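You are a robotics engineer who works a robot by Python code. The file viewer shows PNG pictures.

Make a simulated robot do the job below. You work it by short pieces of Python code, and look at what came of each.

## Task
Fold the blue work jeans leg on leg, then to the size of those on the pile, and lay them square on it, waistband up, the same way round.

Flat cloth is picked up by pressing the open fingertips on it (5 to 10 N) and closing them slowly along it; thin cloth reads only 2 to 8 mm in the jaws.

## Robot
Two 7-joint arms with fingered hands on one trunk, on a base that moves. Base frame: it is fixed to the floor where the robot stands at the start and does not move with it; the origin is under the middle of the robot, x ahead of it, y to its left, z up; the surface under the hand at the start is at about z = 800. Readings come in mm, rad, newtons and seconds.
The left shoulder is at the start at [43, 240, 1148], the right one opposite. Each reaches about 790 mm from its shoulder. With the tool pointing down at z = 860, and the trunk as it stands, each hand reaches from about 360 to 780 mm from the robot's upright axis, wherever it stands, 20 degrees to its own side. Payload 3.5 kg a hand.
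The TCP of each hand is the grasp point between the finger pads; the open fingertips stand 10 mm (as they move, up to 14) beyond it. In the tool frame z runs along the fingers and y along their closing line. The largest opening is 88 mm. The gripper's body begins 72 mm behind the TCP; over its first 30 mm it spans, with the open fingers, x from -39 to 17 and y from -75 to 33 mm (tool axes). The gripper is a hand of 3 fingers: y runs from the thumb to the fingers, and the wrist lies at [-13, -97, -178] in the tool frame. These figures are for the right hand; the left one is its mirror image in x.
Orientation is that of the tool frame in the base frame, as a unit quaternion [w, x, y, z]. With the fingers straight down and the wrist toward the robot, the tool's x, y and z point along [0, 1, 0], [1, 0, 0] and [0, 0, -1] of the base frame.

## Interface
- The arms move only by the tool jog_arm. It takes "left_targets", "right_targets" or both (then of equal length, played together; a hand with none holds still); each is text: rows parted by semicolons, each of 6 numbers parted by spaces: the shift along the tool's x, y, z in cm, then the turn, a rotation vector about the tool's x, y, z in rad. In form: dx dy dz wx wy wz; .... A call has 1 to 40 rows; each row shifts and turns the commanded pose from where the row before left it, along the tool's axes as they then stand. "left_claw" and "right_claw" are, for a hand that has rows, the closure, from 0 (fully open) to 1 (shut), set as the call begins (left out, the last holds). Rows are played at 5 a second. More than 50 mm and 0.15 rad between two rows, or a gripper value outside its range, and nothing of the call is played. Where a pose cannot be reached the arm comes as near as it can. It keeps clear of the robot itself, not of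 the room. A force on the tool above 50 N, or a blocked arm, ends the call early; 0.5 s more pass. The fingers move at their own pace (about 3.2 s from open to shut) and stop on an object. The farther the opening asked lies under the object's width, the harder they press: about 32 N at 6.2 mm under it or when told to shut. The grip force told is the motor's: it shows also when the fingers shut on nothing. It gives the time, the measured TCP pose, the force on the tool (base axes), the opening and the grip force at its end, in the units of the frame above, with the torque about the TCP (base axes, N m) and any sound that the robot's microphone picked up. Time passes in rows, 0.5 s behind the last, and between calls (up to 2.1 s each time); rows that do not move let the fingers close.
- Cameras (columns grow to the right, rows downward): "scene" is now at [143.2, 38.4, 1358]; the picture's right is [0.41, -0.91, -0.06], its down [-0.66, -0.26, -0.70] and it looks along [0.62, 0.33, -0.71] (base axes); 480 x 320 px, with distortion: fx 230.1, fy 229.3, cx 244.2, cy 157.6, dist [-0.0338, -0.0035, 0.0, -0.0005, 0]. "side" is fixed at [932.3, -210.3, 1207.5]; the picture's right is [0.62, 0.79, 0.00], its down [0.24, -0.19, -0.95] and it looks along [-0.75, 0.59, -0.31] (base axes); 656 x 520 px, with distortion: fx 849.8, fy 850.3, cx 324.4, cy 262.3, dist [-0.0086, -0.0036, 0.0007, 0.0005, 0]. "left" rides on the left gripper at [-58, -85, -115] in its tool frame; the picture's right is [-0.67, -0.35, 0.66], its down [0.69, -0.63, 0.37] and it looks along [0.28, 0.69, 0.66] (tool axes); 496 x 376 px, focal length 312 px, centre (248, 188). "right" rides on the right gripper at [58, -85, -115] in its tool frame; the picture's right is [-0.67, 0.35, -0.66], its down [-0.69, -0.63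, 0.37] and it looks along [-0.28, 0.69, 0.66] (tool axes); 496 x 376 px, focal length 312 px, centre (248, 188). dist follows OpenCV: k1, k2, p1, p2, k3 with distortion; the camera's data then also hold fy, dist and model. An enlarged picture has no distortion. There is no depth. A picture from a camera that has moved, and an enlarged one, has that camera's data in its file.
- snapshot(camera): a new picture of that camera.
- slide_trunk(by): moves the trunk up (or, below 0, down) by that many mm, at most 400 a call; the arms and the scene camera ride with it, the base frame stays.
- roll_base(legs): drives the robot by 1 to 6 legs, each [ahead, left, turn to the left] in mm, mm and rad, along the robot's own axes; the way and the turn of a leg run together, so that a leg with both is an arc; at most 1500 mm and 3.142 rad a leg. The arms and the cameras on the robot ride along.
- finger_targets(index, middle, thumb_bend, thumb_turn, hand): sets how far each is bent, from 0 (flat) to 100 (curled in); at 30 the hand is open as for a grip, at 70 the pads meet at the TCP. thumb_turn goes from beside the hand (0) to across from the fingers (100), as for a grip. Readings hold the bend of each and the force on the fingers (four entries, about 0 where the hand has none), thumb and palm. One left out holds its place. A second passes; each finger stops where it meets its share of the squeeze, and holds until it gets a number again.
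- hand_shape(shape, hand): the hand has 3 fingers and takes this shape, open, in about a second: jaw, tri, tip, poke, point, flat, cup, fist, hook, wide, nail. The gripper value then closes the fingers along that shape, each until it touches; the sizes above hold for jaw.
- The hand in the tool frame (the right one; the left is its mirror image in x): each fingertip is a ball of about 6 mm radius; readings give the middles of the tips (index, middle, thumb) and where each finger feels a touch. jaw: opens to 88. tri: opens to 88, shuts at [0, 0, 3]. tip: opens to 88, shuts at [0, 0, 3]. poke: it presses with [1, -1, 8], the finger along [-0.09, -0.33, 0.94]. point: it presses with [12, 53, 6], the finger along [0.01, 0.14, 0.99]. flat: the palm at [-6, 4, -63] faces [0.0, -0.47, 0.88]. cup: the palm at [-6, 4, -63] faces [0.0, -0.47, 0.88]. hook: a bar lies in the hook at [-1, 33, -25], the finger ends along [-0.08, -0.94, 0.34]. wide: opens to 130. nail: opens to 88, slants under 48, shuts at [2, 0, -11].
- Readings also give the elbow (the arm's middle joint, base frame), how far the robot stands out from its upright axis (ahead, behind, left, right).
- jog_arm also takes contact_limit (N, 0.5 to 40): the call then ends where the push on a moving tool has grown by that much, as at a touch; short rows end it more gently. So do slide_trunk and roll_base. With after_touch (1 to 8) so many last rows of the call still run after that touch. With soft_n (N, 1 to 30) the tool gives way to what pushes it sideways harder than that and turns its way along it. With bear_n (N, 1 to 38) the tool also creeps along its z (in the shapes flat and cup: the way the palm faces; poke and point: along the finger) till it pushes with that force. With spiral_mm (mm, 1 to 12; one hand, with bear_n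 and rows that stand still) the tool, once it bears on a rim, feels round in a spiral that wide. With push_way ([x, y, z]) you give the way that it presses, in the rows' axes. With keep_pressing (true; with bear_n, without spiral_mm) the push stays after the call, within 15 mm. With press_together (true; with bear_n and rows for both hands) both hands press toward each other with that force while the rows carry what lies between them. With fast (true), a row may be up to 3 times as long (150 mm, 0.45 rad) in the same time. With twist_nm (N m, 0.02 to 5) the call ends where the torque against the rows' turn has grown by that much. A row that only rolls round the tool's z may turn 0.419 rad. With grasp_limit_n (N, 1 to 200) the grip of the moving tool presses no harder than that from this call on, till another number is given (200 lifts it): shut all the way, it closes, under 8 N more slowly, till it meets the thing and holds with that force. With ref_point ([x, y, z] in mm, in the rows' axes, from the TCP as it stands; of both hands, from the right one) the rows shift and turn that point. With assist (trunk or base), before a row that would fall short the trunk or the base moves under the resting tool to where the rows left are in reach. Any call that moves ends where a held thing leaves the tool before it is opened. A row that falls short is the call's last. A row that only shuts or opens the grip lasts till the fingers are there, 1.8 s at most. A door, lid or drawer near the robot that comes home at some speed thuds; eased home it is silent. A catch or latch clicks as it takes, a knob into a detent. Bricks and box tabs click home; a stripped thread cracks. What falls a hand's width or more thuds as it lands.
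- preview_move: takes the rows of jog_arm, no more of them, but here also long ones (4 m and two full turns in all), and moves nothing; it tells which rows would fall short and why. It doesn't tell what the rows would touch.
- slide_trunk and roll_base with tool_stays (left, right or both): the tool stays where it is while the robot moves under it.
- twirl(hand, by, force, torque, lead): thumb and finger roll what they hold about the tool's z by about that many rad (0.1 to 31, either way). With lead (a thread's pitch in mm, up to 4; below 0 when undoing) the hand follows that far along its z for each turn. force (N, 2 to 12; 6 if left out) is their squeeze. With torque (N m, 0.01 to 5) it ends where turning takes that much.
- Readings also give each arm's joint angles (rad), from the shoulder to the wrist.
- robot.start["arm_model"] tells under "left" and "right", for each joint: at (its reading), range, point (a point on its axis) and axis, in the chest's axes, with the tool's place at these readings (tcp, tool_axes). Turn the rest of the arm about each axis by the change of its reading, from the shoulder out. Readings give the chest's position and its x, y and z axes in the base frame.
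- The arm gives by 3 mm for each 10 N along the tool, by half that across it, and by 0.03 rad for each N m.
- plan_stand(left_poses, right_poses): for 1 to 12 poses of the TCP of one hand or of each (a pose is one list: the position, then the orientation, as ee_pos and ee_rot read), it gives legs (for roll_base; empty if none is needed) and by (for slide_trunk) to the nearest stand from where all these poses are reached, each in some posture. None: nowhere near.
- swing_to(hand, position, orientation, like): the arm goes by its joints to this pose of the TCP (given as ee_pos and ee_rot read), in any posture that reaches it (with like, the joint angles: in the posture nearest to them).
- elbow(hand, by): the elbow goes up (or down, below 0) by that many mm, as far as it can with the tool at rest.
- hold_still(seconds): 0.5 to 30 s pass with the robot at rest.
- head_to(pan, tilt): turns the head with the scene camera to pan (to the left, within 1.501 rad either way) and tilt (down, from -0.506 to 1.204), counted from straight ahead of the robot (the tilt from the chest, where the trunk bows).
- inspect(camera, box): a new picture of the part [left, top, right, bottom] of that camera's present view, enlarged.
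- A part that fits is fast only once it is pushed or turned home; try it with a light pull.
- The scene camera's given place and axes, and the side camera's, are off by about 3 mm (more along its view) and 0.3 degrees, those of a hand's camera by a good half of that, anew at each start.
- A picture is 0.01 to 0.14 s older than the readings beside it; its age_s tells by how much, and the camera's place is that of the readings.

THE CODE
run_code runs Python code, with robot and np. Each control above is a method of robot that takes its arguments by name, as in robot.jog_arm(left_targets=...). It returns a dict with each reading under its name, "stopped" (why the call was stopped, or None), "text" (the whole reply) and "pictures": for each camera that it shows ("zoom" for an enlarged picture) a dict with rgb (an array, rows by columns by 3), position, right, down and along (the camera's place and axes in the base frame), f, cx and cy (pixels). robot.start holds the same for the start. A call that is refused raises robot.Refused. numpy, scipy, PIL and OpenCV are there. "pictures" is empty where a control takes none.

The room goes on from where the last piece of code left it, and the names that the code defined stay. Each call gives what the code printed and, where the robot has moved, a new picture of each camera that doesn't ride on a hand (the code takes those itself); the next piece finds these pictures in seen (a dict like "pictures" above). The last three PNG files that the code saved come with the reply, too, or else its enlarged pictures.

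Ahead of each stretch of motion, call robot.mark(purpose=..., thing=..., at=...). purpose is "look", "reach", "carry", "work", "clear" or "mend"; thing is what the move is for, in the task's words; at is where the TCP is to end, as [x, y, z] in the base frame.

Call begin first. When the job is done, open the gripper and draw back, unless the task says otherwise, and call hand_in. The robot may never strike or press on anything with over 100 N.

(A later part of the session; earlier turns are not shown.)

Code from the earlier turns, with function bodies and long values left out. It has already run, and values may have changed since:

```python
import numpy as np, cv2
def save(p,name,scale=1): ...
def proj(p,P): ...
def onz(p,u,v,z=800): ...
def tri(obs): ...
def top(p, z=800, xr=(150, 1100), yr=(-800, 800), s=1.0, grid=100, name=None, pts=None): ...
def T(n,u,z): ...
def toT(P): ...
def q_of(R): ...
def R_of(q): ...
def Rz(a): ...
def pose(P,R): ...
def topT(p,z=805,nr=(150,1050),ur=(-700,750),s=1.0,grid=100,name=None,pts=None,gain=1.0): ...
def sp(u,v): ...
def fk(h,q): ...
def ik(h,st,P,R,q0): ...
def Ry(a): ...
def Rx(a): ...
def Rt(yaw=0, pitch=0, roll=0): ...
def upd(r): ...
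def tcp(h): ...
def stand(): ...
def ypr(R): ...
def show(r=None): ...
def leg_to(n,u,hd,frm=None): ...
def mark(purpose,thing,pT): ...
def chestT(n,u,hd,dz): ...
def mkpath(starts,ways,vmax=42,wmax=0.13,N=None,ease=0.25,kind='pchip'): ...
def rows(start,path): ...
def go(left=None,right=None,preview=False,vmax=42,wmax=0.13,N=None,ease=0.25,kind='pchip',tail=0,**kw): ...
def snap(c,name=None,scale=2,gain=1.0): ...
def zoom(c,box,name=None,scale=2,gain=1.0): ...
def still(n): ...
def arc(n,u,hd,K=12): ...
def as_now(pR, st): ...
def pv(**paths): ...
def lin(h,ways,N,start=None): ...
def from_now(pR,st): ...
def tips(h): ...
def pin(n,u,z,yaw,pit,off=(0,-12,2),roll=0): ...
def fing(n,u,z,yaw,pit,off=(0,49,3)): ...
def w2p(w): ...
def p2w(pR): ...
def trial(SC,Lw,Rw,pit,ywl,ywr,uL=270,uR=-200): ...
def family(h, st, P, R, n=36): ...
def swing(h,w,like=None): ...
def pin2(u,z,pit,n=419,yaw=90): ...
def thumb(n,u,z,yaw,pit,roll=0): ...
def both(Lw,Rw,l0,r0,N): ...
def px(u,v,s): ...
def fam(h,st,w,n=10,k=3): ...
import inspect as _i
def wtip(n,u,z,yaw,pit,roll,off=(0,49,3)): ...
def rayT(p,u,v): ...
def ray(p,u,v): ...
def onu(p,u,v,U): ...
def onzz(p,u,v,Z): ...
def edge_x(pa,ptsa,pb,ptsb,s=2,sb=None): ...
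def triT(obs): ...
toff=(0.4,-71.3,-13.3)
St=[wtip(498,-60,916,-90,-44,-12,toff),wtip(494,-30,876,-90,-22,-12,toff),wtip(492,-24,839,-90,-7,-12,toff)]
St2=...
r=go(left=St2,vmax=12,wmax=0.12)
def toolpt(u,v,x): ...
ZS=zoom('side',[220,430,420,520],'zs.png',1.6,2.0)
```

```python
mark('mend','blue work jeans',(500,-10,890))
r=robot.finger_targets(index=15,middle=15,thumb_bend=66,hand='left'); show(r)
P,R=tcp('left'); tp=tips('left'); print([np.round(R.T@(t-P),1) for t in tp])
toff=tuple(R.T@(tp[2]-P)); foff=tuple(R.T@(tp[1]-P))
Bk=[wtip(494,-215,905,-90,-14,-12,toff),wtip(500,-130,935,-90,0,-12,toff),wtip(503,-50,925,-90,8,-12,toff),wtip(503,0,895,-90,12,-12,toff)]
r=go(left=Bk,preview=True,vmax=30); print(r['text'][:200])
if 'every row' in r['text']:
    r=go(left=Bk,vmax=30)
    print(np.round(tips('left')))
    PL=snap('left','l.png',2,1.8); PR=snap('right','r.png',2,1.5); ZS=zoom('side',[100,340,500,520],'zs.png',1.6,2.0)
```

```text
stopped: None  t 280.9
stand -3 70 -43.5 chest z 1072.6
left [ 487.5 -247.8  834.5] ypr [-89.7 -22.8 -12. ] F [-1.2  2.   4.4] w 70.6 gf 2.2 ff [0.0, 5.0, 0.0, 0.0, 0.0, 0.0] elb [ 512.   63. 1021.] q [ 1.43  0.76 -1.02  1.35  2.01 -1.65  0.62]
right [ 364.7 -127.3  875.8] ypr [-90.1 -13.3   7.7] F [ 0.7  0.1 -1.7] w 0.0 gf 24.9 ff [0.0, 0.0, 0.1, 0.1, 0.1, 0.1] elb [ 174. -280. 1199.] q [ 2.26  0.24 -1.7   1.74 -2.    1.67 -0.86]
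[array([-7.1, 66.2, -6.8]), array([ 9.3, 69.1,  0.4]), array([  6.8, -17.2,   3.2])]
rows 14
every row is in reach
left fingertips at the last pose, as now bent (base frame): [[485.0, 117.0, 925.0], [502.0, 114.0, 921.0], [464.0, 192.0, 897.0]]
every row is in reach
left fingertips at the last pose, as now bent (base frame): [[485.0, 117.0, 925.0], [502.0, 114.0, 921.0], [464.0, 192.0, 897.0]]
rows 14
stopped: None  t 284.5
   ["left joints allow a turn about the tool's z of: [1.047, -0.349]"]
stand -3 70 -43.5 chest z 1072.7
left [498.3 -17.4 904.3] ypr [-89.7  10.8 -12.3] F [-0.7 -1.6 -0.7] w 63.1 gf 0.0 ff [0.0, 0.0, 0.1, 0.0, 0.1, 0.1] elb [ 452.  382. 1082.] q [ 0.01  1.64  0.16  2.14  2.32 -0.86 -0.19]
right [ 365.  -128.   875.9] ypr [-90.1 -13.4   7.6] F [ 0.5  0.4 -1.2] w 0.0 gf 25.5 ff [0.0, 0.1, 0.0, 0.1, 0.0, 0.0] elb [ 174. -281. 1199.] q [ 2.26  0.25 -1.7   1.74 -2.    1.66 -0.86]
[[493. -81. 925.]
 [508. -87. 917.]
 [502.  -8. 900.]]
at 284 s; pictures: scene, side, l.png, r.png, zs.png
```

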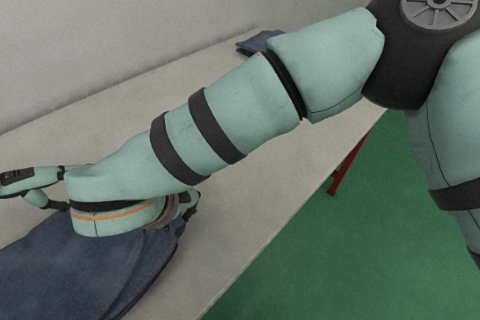

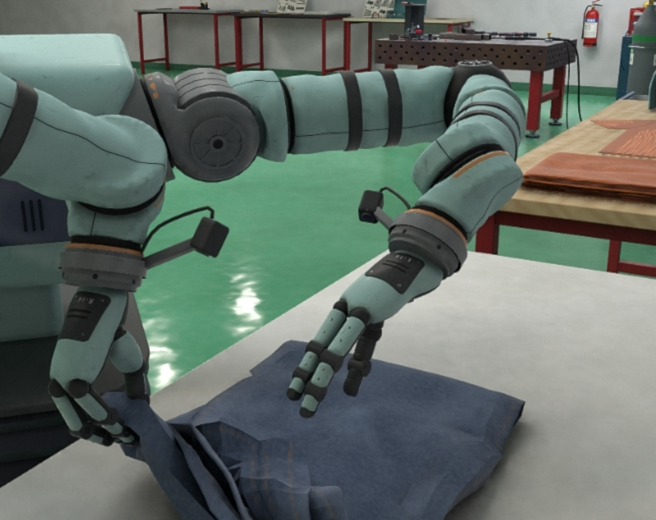

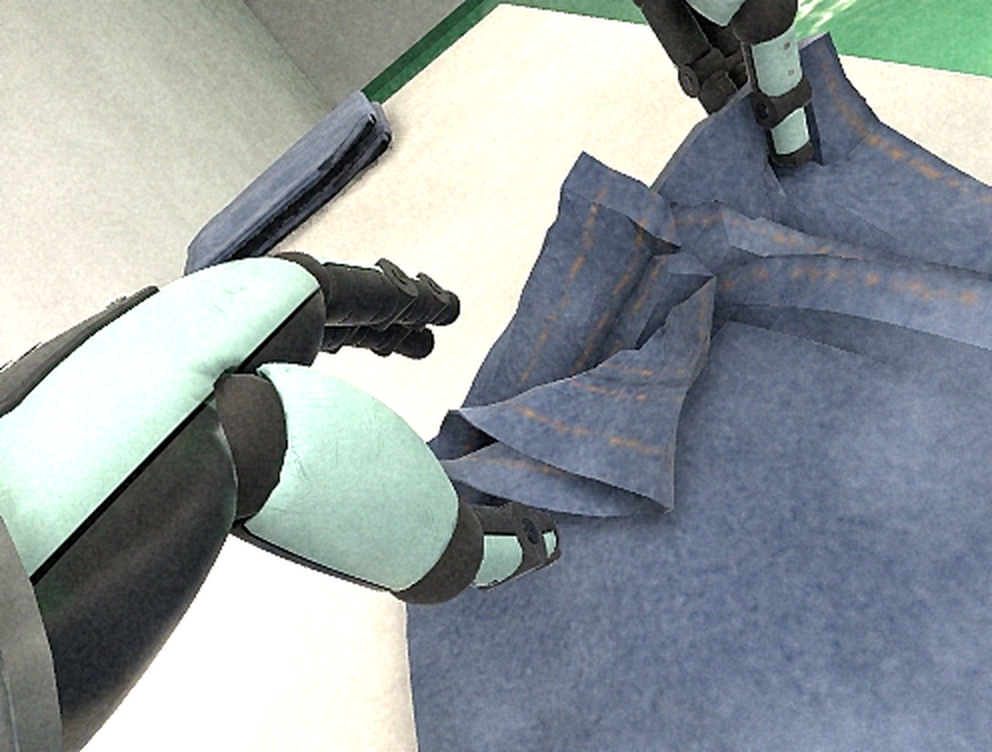

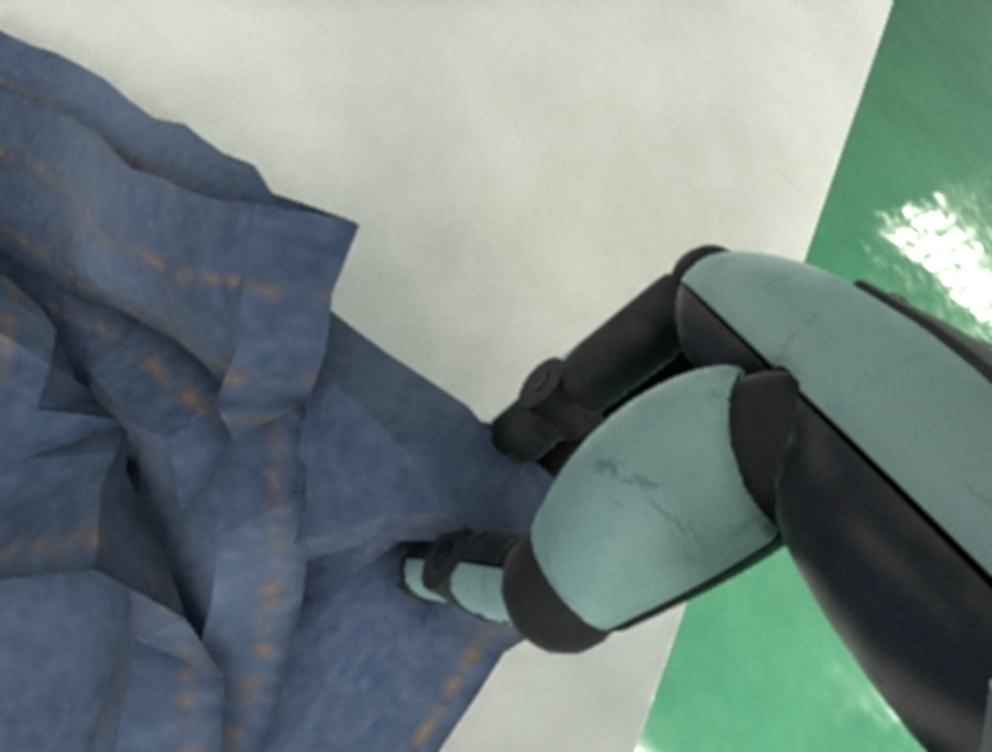

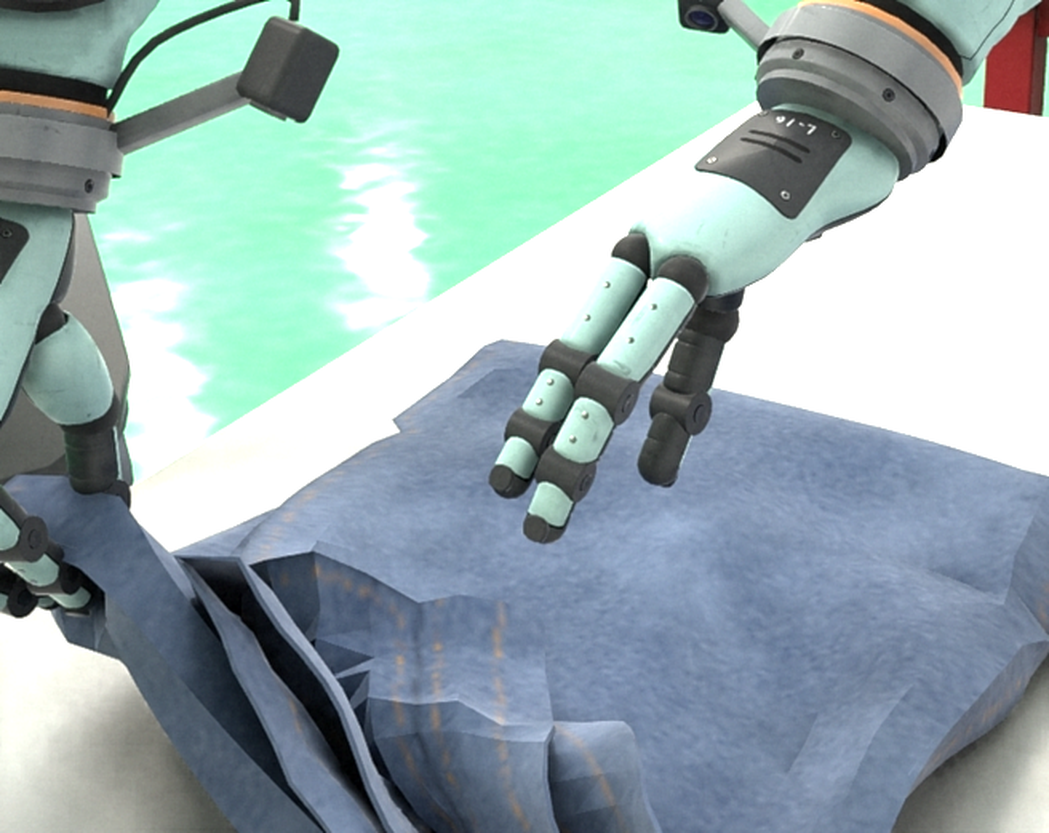

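```python
ZL=zoom('left',[200,100,400,300],'zl.png',2,1.8)
print(ZL['rgb'].shape)
for b in [(545,612),(548,660),(540,600)]:
    print(b,triT([(PL,*px(673,511,2)),(ZS,*px(*b,1.6))]))
print('low corner',triT([(PL,*px(584,152,2)),(ZS,*px(178,557,1.6))]),triT([(PL,*px(584,152,2)),(PR,*px(357,226,2))]))
print('layer3'); edge_x(ZS,[(548,700),(552,725),(540,760),(546,830)],PL,[(673,511),(600,480),(520,450),(460,412)],s=1.6,sb=2)
print('layer4'); edge_x(ZS,[(622,722),(635,760),(655,830)],PL,[(673,511),(600,517),(540,510),(480,492),(450,475)],s=1.6,sb=2)
print('side'); edge_x(ZS,[(460,595),(420,603),(380,575),(315,550)],PL,[(673,511),(680,410),(708,350),(715,280),(680,250)],s=1.6,sb=2)
P,R=tcp('left'); tp=tips('left'); print([np.round(R.T@(t-P),1) for t in tp])
```

```text
(376, 496, 3)
(545, 612) (array([473., -30., 854.]), np.float64(5.3))
(548, 660) (array([475., -37., 842.]), np.float64(0.8))
(540, 600) (array([472., -28., 857.]), np.float64(7.7))
low corner (array([ 423., -142.,  912.]), np.float64(2.9)) (array([ 422., -146.,  909.]), np.float64(1.4))
layer3
(548, 700) err 0.0 [486. -56. 842.] [624. 490.]
(552, 725) err 0.0 [497. -72. 846.] [574. 470.]
(540, 760) err 0.0 [495. -76. 836.] [589. 476.]
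(546, 830) err 0.5 [ 515. -107.  839.] [520. 450.]
layer4
(622, 722) err 0.0 [516. -66. 850.] [531. 507.]
(635, 760) err 0.0 [529. -83. 851.] [489. 495.]
(655, 830) err 4.6 [ 546. -107.  849.] [450. 475.]
side
(460, 595) err 0.0 [452. -51. 865.] [685. 400.]
(420, 603) err 0.0 [443. -59. 864.] [698. 371.]
(380, 575) err 0.1 [432. -64. 873.] [710. 326.]
(315, 550) err 0.5 [424. -84. 889.] [680. 250.]
[array([-7.1, 66.2, -6.8]), array([ 8.9, 71.1, -1.8]), array([ 3.8, -9.7,  2.1])]
at 284 s; pictures: zl.png
```

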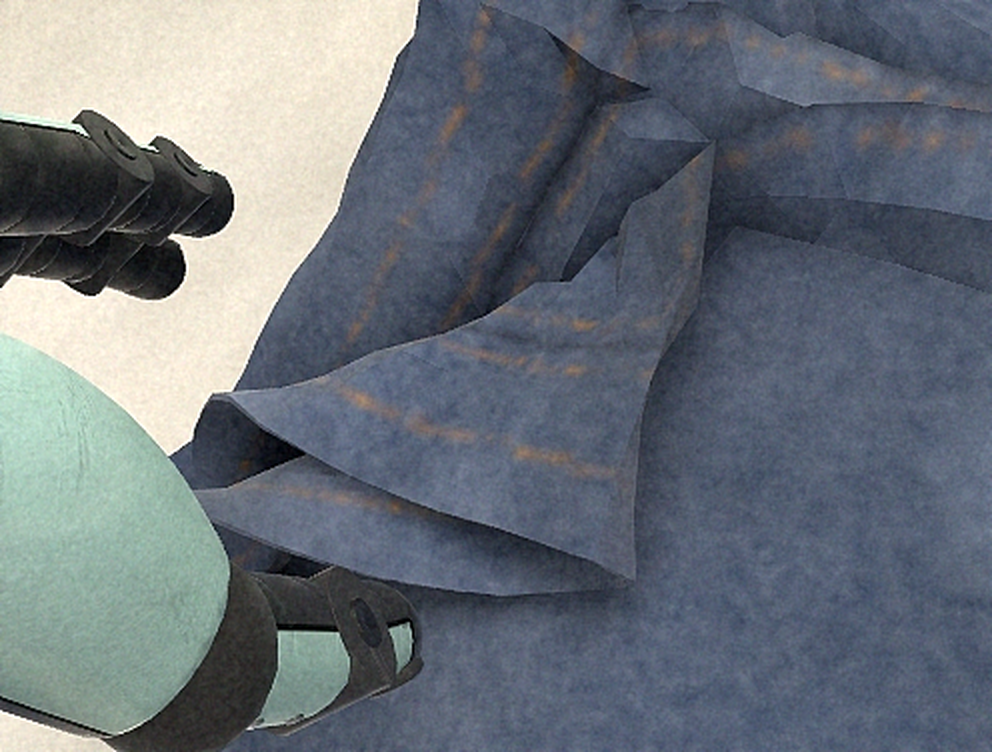

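```python
toff=(3.8,-9.7,2.1); foff=(8.9,71.1,-1.8)
Sc=[wtip(510,-14,858,-90,19,-19,toff),wtip(509,-26,834,-90,22,-22,toff),wtip(502,-52,835,-90,22,-22,toff),wtip(494,-76,842,-90,22,-22,toff)]
Sc2=[wtip(485,-100,858,-90,20,-22,toff),wtip(477,-128,877,-90,15,-22,toff),wtip(472,-155,889,-90,8,-22,toff),wtip(472,-182,897,-90,0,-22,toff)]
for w in Sc+Sc2:
    P,R=w2p(w); print(np.round(w),'finger',np.round(P+R@np.array(foff)),'cam',np.round(P+R@np.array([-58,-85,-115])))
r=go(left=Sc+Sc2,preview=True,vmax=14); print(r['text'][:300])
if 'every row' in r['text']:
    mark('mend','blue work jeans',Sc2[-1][:3])
    r=go(left=Sc,vmax=13)
    print(np.round(tips('left')))
    PL=snap('left','l.png',2,1.8); ZS=zoom('side',[100,340,500,520],'zs.png',1.6,2.0)
```

```text
[507. -22. 864. -90.  19. -19.] finger [516. -90. 886.] cam [490. 100. 957.]
[506. -34. 841. -90.  22. -22.] finger [ 515. -100.  866.] cam [496.  93. 928.]
[499. -60. 842. -90.  22. -22.] finger [ 508. -126.  867.] cam [489.  67. 929.]
[491. -84. 849. -90.  22. -22.] finger [ 500. -150.  874.] cam [481.  43. 936.]
[ 482. -108.  864.  -90.   20.  -22.] finger [ 491. -175.  887.] cam [472.  16. 956.]
[ 474. -136.  883.  -90.   15.  -22.] finger [ 483. -206.  900.] cam [464. -21. 985.]
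[ 469. -164.  894.  -90.    8.  -22.] finger [ 478. -235.  902.] cam [ 459.  -62. 1009.]
[ 469. -192.  900.  -90.    0.  -22.] finger [ 478. -263.  899.] cam [ 459. -107. 1029.]
rows 22
every row is in reach
left fingertips at the last pose, as now bent (base frame): [[527.0, -57.0, 910.0], [541.0, -57.0, 899.0], [504.0, 15.0, 897.0]]
every row is in reach
left fingertips at the last pose, as now bent (base frame): [[527.0, -57.0, 910.0], [541.0, -57.0, 899.0], [504.0, 15.0, 897.0]]
rows 13
stopped: None  t 287.3
   ["left joints allow a turn about the tool's z of: [1.222, -0.349]"]
stand -3 70 -43.5 chest z 1072.7
left [490.  -83.6 849. ] ypr [-90.3  22.1 -21.9] F [-0.2  0.3  0.7] w 63.1 gf 0.0 ff [0.1, 0.1, 0.1, 0.0, 0.0, 0.0] elb [468. 337. 968.] q [ 0.36  1.26 -0.23  1.97  2.28 -0.89 -0.33]
right [ 365.1 -128.1  875.8] ypr [-90.1 -13.3   7.7] F [ 0.9  0.5 -1.7] w 0.0 gf 25.0 ff [0.1, 0.1, 0.0, 0.1, 0.1, 0.1] elb [ 174. -281. 1199.] q [ 2.26  0.25 -1.7   1.74 -2.    1.66 -0.86]
[[ 486. -142.  882.]
 [ 499. -150.  874.]
 [ 493.  -76.  842.]]
at 288 s; pictures: scene, side, l.png, zs.png
```

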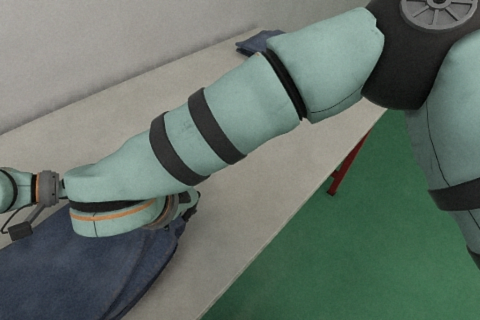

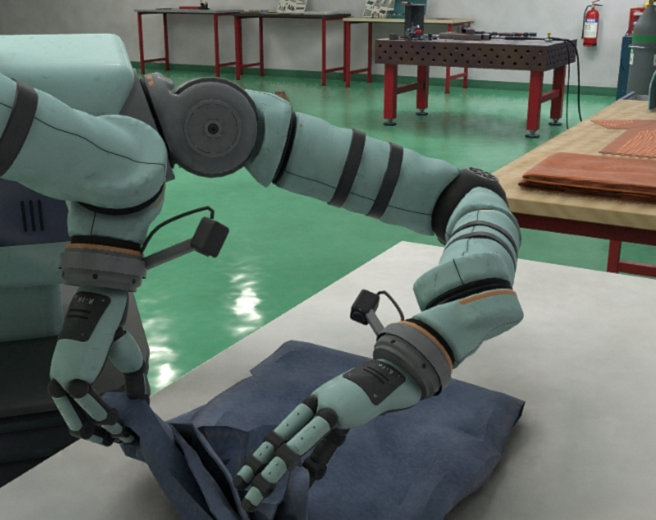

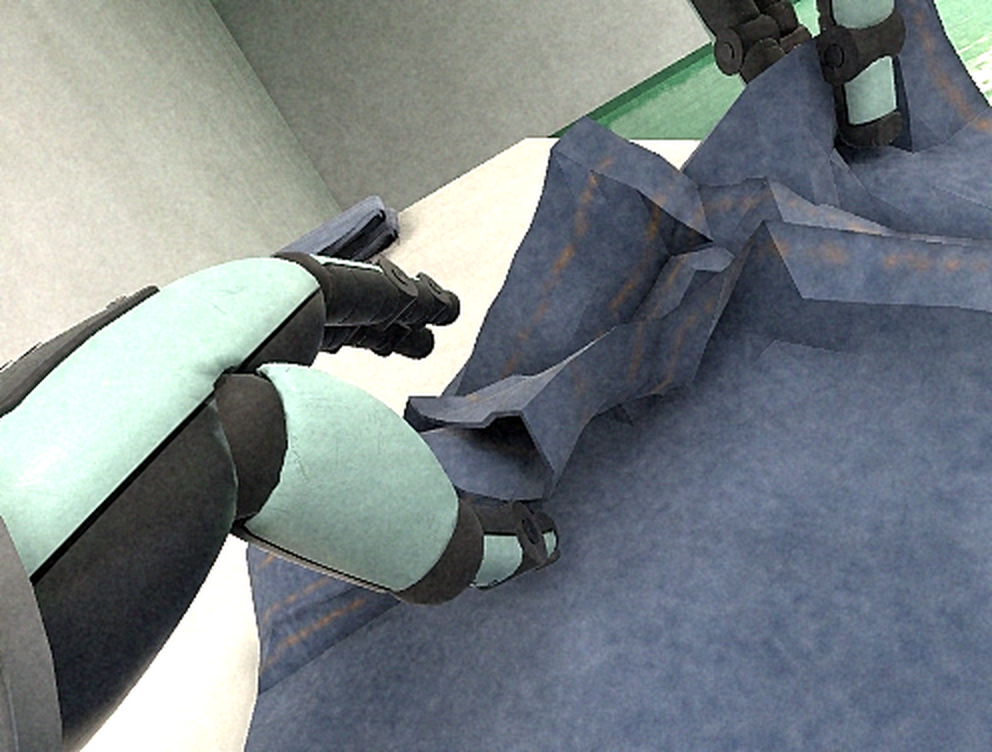

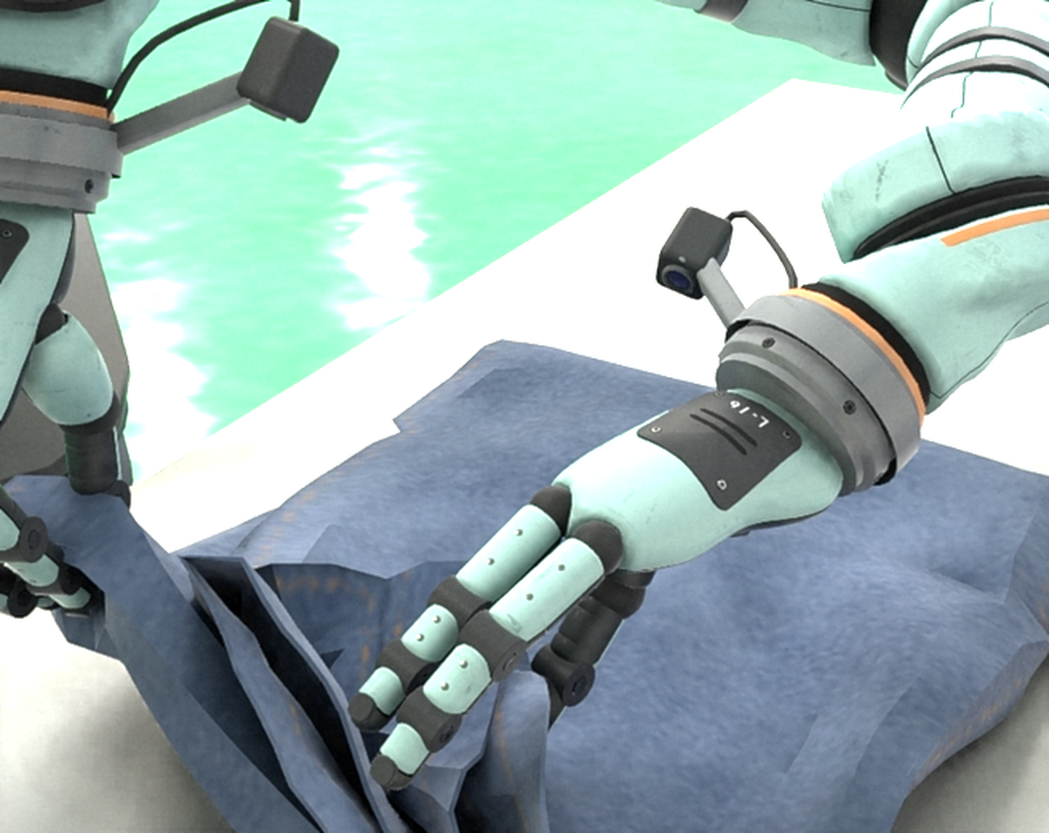

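```python
r=go(left=Sc2,vmax=12)
print(np.round(tips('left')))
PL=snap('left','l.png',2,1.8); PR=snap('right','r.png',2,1.5); ZS=zoom('side',[100,340,500,520],'zs.png',1.6,2.0)
```

```text
rows 12
stopped: None  t 290.4
   ["left joints allow a turn about the tool's z of: [1.222, -2.443]"]
stand -3 70 -43.5 chest z 1072.6
left [ 469.2 -191.1  900.3] ypr [-90.    0.3 -22.2] F [-0.1  1.7 -0.1] w 63.1 gf 0.0 ff [0.0, 0.0, 0.0, 0.0, 0.0, 0.0] elb [ 532.  192. 1023.] q [ 1.17  1.14 -0.77  1.82  2.08 -1.23  0.47]
right [ 365.1 -128.1  875.7] ypr [-90.1 -13.3   7.7] F [ 0.8  0.3 -1.5] w 0.2 gf 25.3 ff [0.1, 0.0, 0.0, 0.1, 0.1, 0.0] elb [ 174. -280. 1199.] q [ 2.26  0.25 -1.7   1.74 -2.    1.67 -0.86]
[[ 465. -257.  910.]
 [ 478. -262.  899.]
 [ 472. -181.  897.]]
at 292 s; pictures: scene, side, l.png, r.png, zs.png
```

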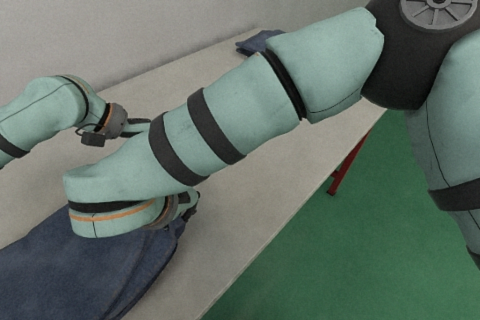

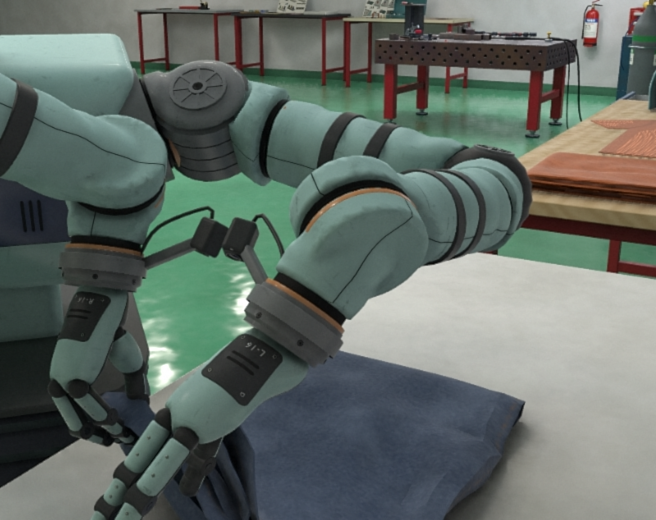

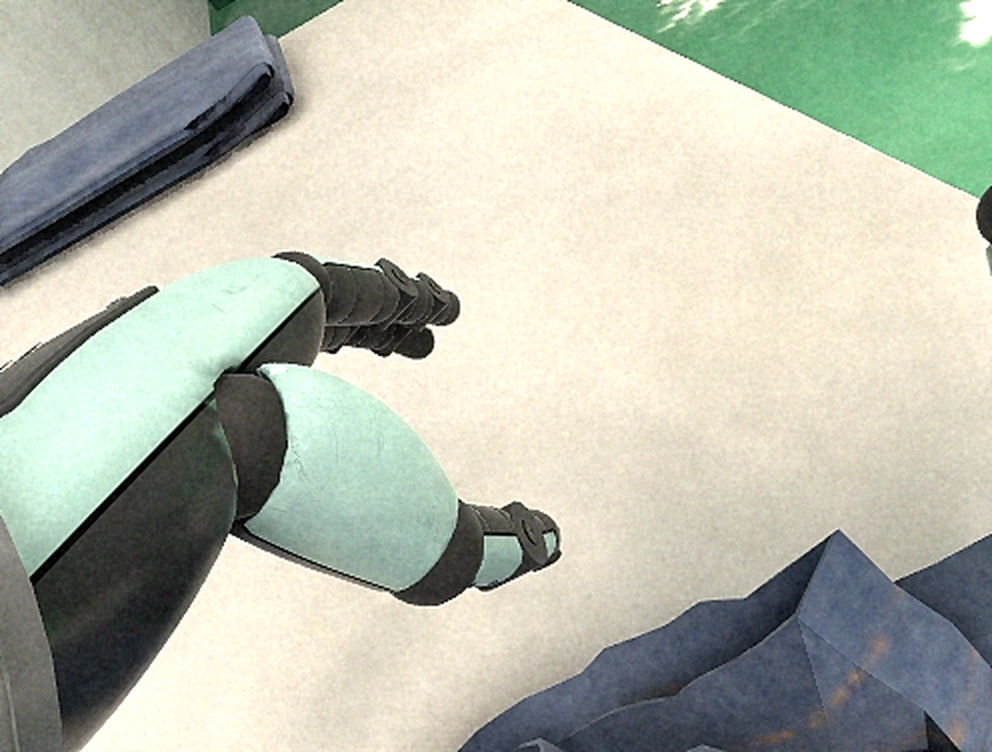

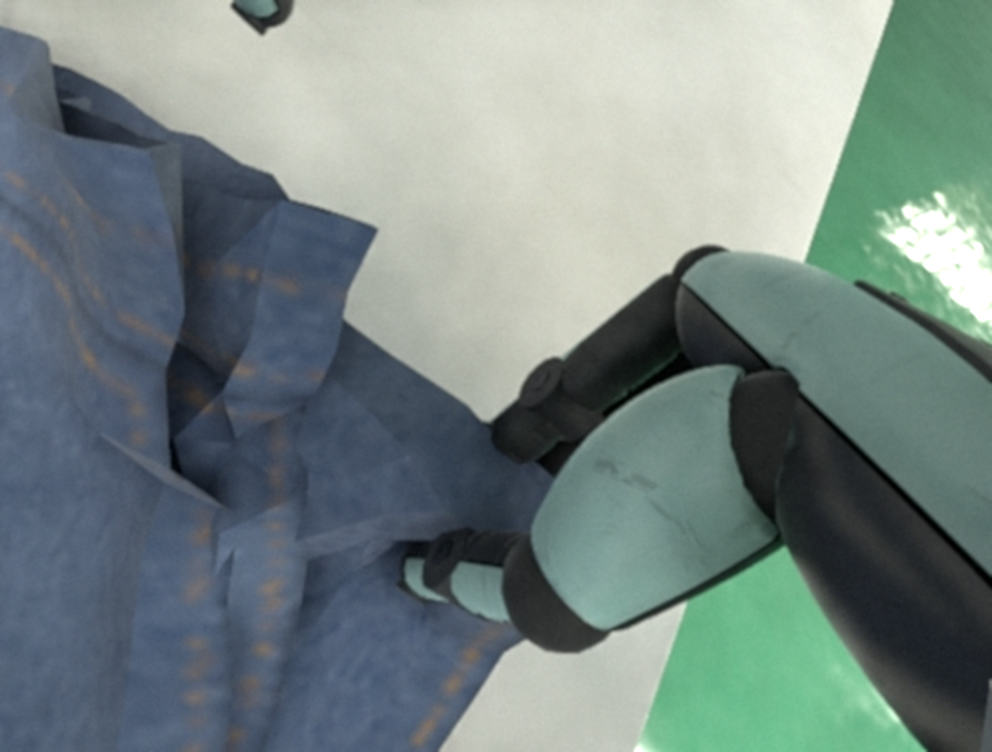

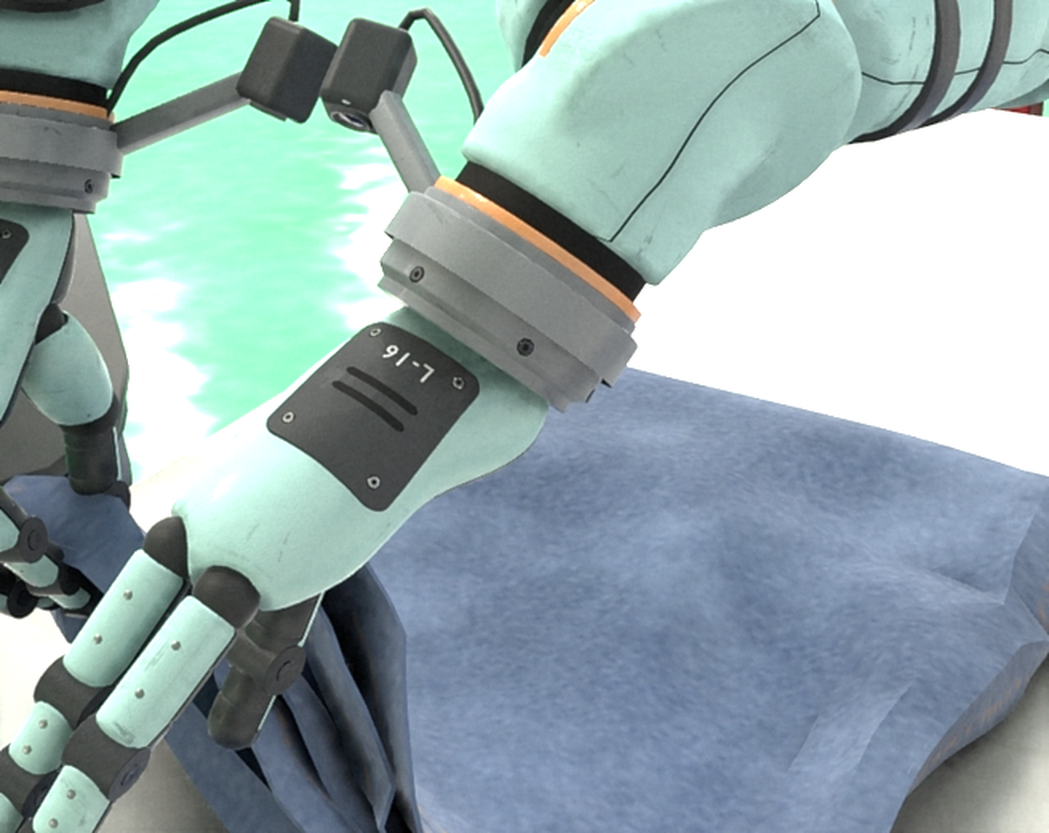

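```python
ZS=zoom('side',[170,400,330,520],'zs.png',1.6,2.2)
ZR=zoom('right',[0,0,200,260],'zr.png',2,1.8)
ZL=zoom('left',[200,230,496,376],'zl.png',2,1.8)
```

```text
at 292 s; pictures: zs.png, zr.png, zl.png
```

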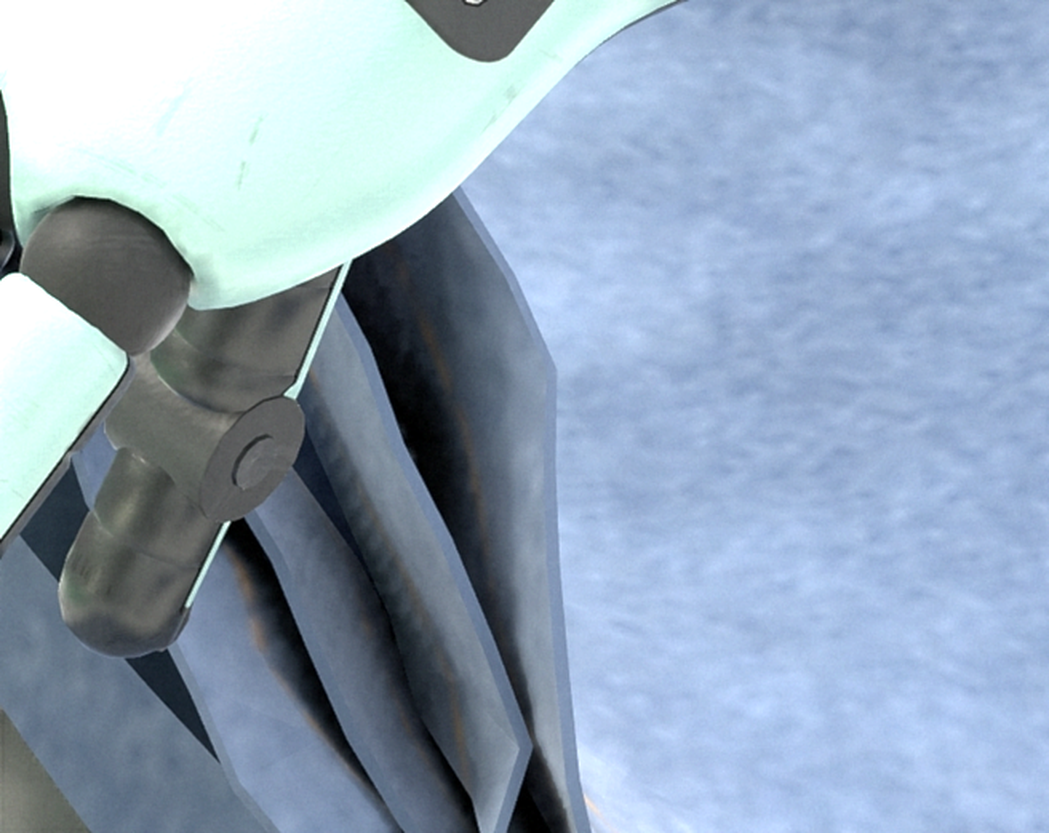

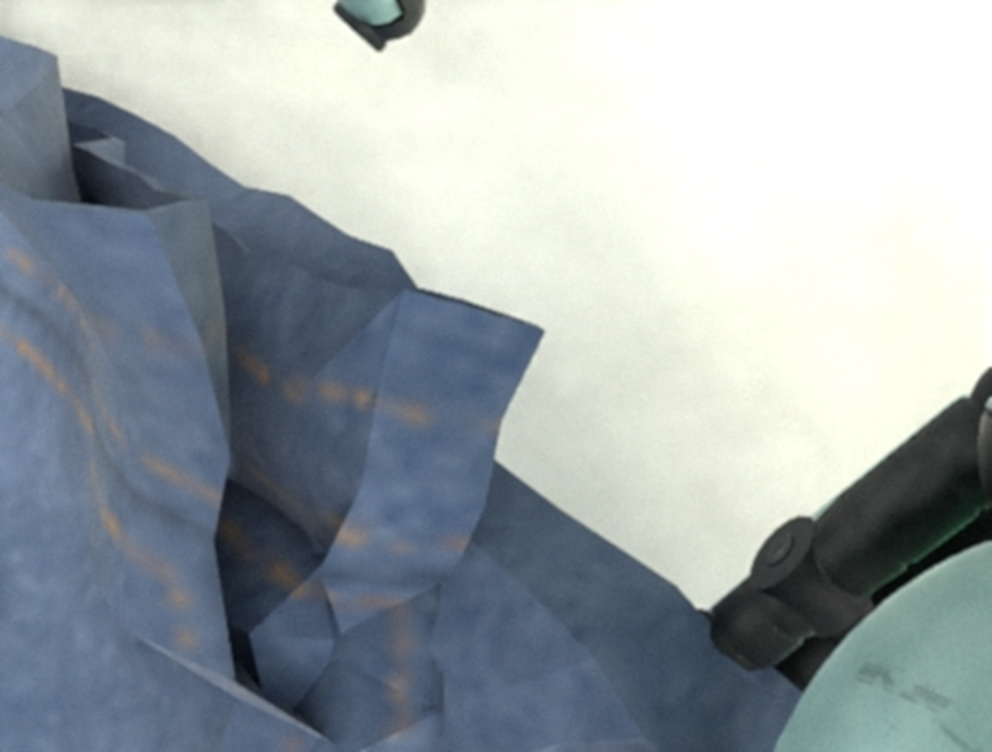

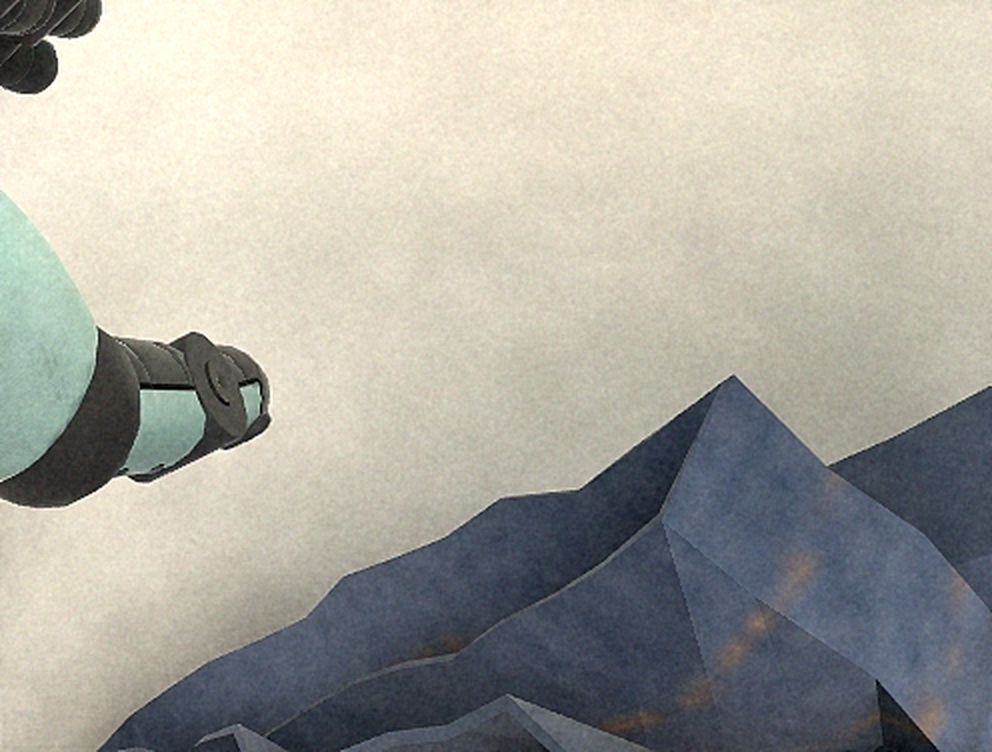

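```python
print('top corner',triT([(ZL,*px(508,695,2)),(ZR,*px(207,203,2))]))
print('low corner',triT([(ZL,*px(735,375,2)),(ZR,*px(544,329,2))]))
print('l3 pt',triT([(ZL,*px(235,725,2)),(ZR,*px(120,140,2))]),triT([(ZS,*px(528,745,1.6)),(ZR,*px(120,140,2))]))
print('top layer'); edge_x(ZS,[(460,188),(515,275),(555,368),(560,550),(578,760)],ZR,[(207,203),(150,210),(80,203),(57,55),(0,35),(-150,-20)],s=1.6,sb=2)
print('layer 1'); edge_x(ZL,[(100,750),(205,662),(343,577),(497,498)],ZR,[(0,70),(63,88),(180,137),(245,187),(290,195),(392,250),(415,288)])
print('layer 1 S'); edge_x(ZS,[(170,650),(230,775),(275,830)],ZL,[(30,830),(100,750),(205,662),(343,577),(497,498)],s=1.6,sb=2)
print('knee S'); edge_x(ZS,[(0,705),(50,775),(90,830)],PL,[(400,800),(460,750),(530,695),(600,650),(900,580),(990,535)],s=1.6,sb=2)
```

```text
top corner (array([ 460., -134.,  902.]), np.float64(3.5))
low corner (array([ 420., -150.,  906.]), np.float64(5.6))
l3 pt (array([ 498., -157.,  856.]), np.float64(1.9)) (array([ 492., -149.,  870.]), np.float64(13.3))
top layer
(460, 188) err 0.0 [ 473. -127.  919.] [44. 51.]
(515, 275) err 0.0 [ 481. -129.  912.] [ 4. 36.]
(555, 368) err 0.1 [ 488. -132.  904.] [-15.  29.]
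(560, 550) err 0.0 [ 495. -142.  890.] [27. 44.]
(578, 760) err 0.0 [ 503. -153.  874.] [53. 54.]
layer 1
(100, 750) err 0.0 [ 529. -172.  829.] [52. 85.]
(205, 662) err 0.0 [ 502. -170.  846.] [162. 130.]
(343, 577) err 0.0 [ 473. -165.  863.] [276. 192.]
(497, 498) err 0.1 [ 449. -156.  886.] [375. 241.]
layer 1 S
(170, 650) err 0.0 [ 458. -160.  877.] [437. 529.]
(230, 775) err 0.2 [ 468. -164.  867.] [377. 560.]
(275, 830) err 0.0 [ 474. -165.  864.] [338. 580.]
knee S
(0, 705) err 0.1 [ 430. -155.  858.] [783. 607.]
(50, 775) err 0.1 [ 439. -158.  854.] [742. 617.]
(90, 830) err 0.2 [ 446. -161.  852.] [712. 624.]
at 292 s; pictures: none, as the robot has not moved
```

```python
from scipy.spatial.transform import Rotation as Ro
def wtilt(n,u,z,pit,roll,tilt,off=(0,0,0),yaw=-90):
    R=Ro.from_rotvec([0,np.radians(tilt),0]).as_matrix()@w2p((0,0,0,yaw,pit,roll))[1]
    p=np.array([n,u,z],float)-R@np.array(off,float)
    return tuple(p2w((p,R))) if p2w.__code__.co_argcount==1 else tuple(p2w(p,R))
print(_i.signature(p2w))
mo=(9,49,3)
Wt=wtilt(490,-235,835,-55,-8,12,mo)
En=[wtilt(487,-190,810,-61,-8,14,mo),wtilt(487,-163,810,-62,-8,14,mo),wtilt(494,-141,815,-62,-8,14,mo)]
for w in [Wt]+En:
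    P,R=w2p(w); print(np.round(w),'mid',np.round(P+R@np.array(mo)),'idx',np.round(P+R@np.array([-5,49,2])),'thumb',np.round(P+R@np.array([0,-66,-9])),'hub',np.round(P+R@np.array([0,-54,-25])))
r=go(left=[(485,-215,905,-90,-20,-18),Wt]+En,preview=True,vmax=25); print(r['text'][:400])
```

```text
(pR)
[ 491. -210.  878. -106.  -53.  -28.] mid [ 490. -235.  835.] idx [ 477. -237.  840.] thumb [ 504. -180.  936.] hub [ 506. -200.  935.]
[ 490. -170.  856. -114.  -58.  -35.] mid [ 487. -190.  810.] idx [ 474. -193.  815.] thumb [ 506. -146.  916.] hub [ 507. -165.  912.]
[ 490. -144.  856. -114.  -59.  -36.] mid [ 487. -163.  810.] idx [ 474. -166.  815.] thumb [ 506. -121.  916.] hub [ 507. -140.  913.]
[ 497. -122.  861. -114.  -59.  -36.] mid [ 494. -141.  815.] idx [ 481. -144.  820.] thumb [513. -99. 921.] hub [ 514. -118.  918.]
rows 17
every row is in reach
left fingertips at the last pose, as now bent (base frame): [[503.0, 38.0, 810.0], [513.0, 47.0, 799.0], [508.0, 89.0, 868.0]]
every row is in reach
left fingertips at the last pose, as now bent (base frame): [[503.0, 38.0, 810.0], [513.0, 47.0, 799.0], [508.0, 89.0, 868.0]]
at 292 s; pictures: scene, side
```

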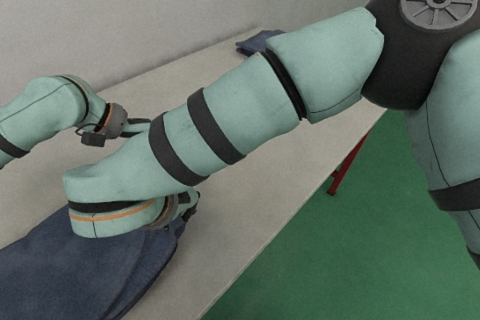

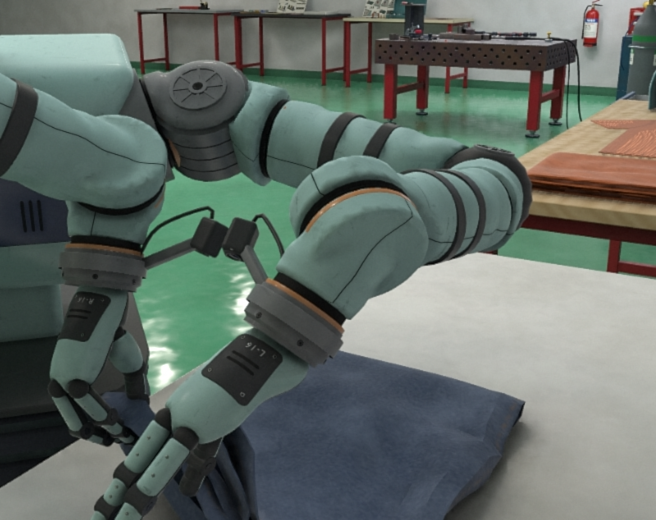

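```python
mark('reach','blue work jeans',En[-1][:3])
r=go(left=[(483,-212,903,-94,-20,-22),Wt],vmax=25)
r=robot.finger_targets(index=31,middle=31,thumb_bend=0,hand='left'); show(r)
P,R=tcp('left'); tp=tips('left'); print([np.round(R.T@(t-P),1) for t in tp]); print(np.round(tp))
PL=snap('left','l.png',2,1.8); PR=snap('right','r.png',2,1.5)
```

```text
rows 9
stopped: None  t 294.7
   ["left joints allow a turn about the tool's z of: [0.175, -1.222]"]
stand -3 70 -43.5 chest z 1072.6
left [ 491.3 -210.6  878.2] ypr [-106.5  -53.2  -28. ] F [-2.5  1.9  0.3] w 63.1 gf 0.1 ff [0.0, 0.1, 0.0, 0.2, 0.1, 0.1] elb [ 470.  -23. 1074.] q [ 1.73  0.53 -1.38  0.78  2.75 -2.35  0.74]
right [ 365.  -128.1  875.7] ypr [-90.1 -13.4   7.6] F [ 0.9  0.4 -1.7] w 0.0 gf 25.1 ff [0.0, 0.1, 0.1, 0.0, 0.0, 0.0] elb [ 174. -280. 1199.] q [ 2.27  0.24 -1.7   1.74 -2.    1.67 -0.86]
stopped: None  t 295.6
stand -3 70 -43.5 chest z 1072.6
left [ 491.4 -210.6  878.3] ypr [-106.5  -53.2  -28. ] F [-2.5  1.9  0.4] w 93.7 gf 0.0 ff [0.0, 0.0, 0.0, 0.0, 0.0, 0.0] elb [ 469.  -24. 1074.] q [ 1.73  0.53 -1.38  0.78  2.75 -2.35  0.74]
right [ 365.1 -128.1  875.8] ypr [-90.1 -13.4   7.6] F [ 0.7  0.5 -1.8] w 0.0 gf 25.2 ff [0.0, 0.0, 0.0, 0.0, 0.0, 0.0] elb [ 174. -280. 1199.] q [ 2.27  0.24 -1.7   1.74 -2.    1.67 -0.86]
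[array([-5.3, 48.7,  2.9]), array([ 9.3, 49.8,  4.1]), array([ 11.8, -58.5,  -3.5])]
[[ 477. -237.  839.]
 [ 491. -235.  834.]
 [ 513. -179.  924.]]
at 296 s; pictures: scene, side, l.png, r.png
```

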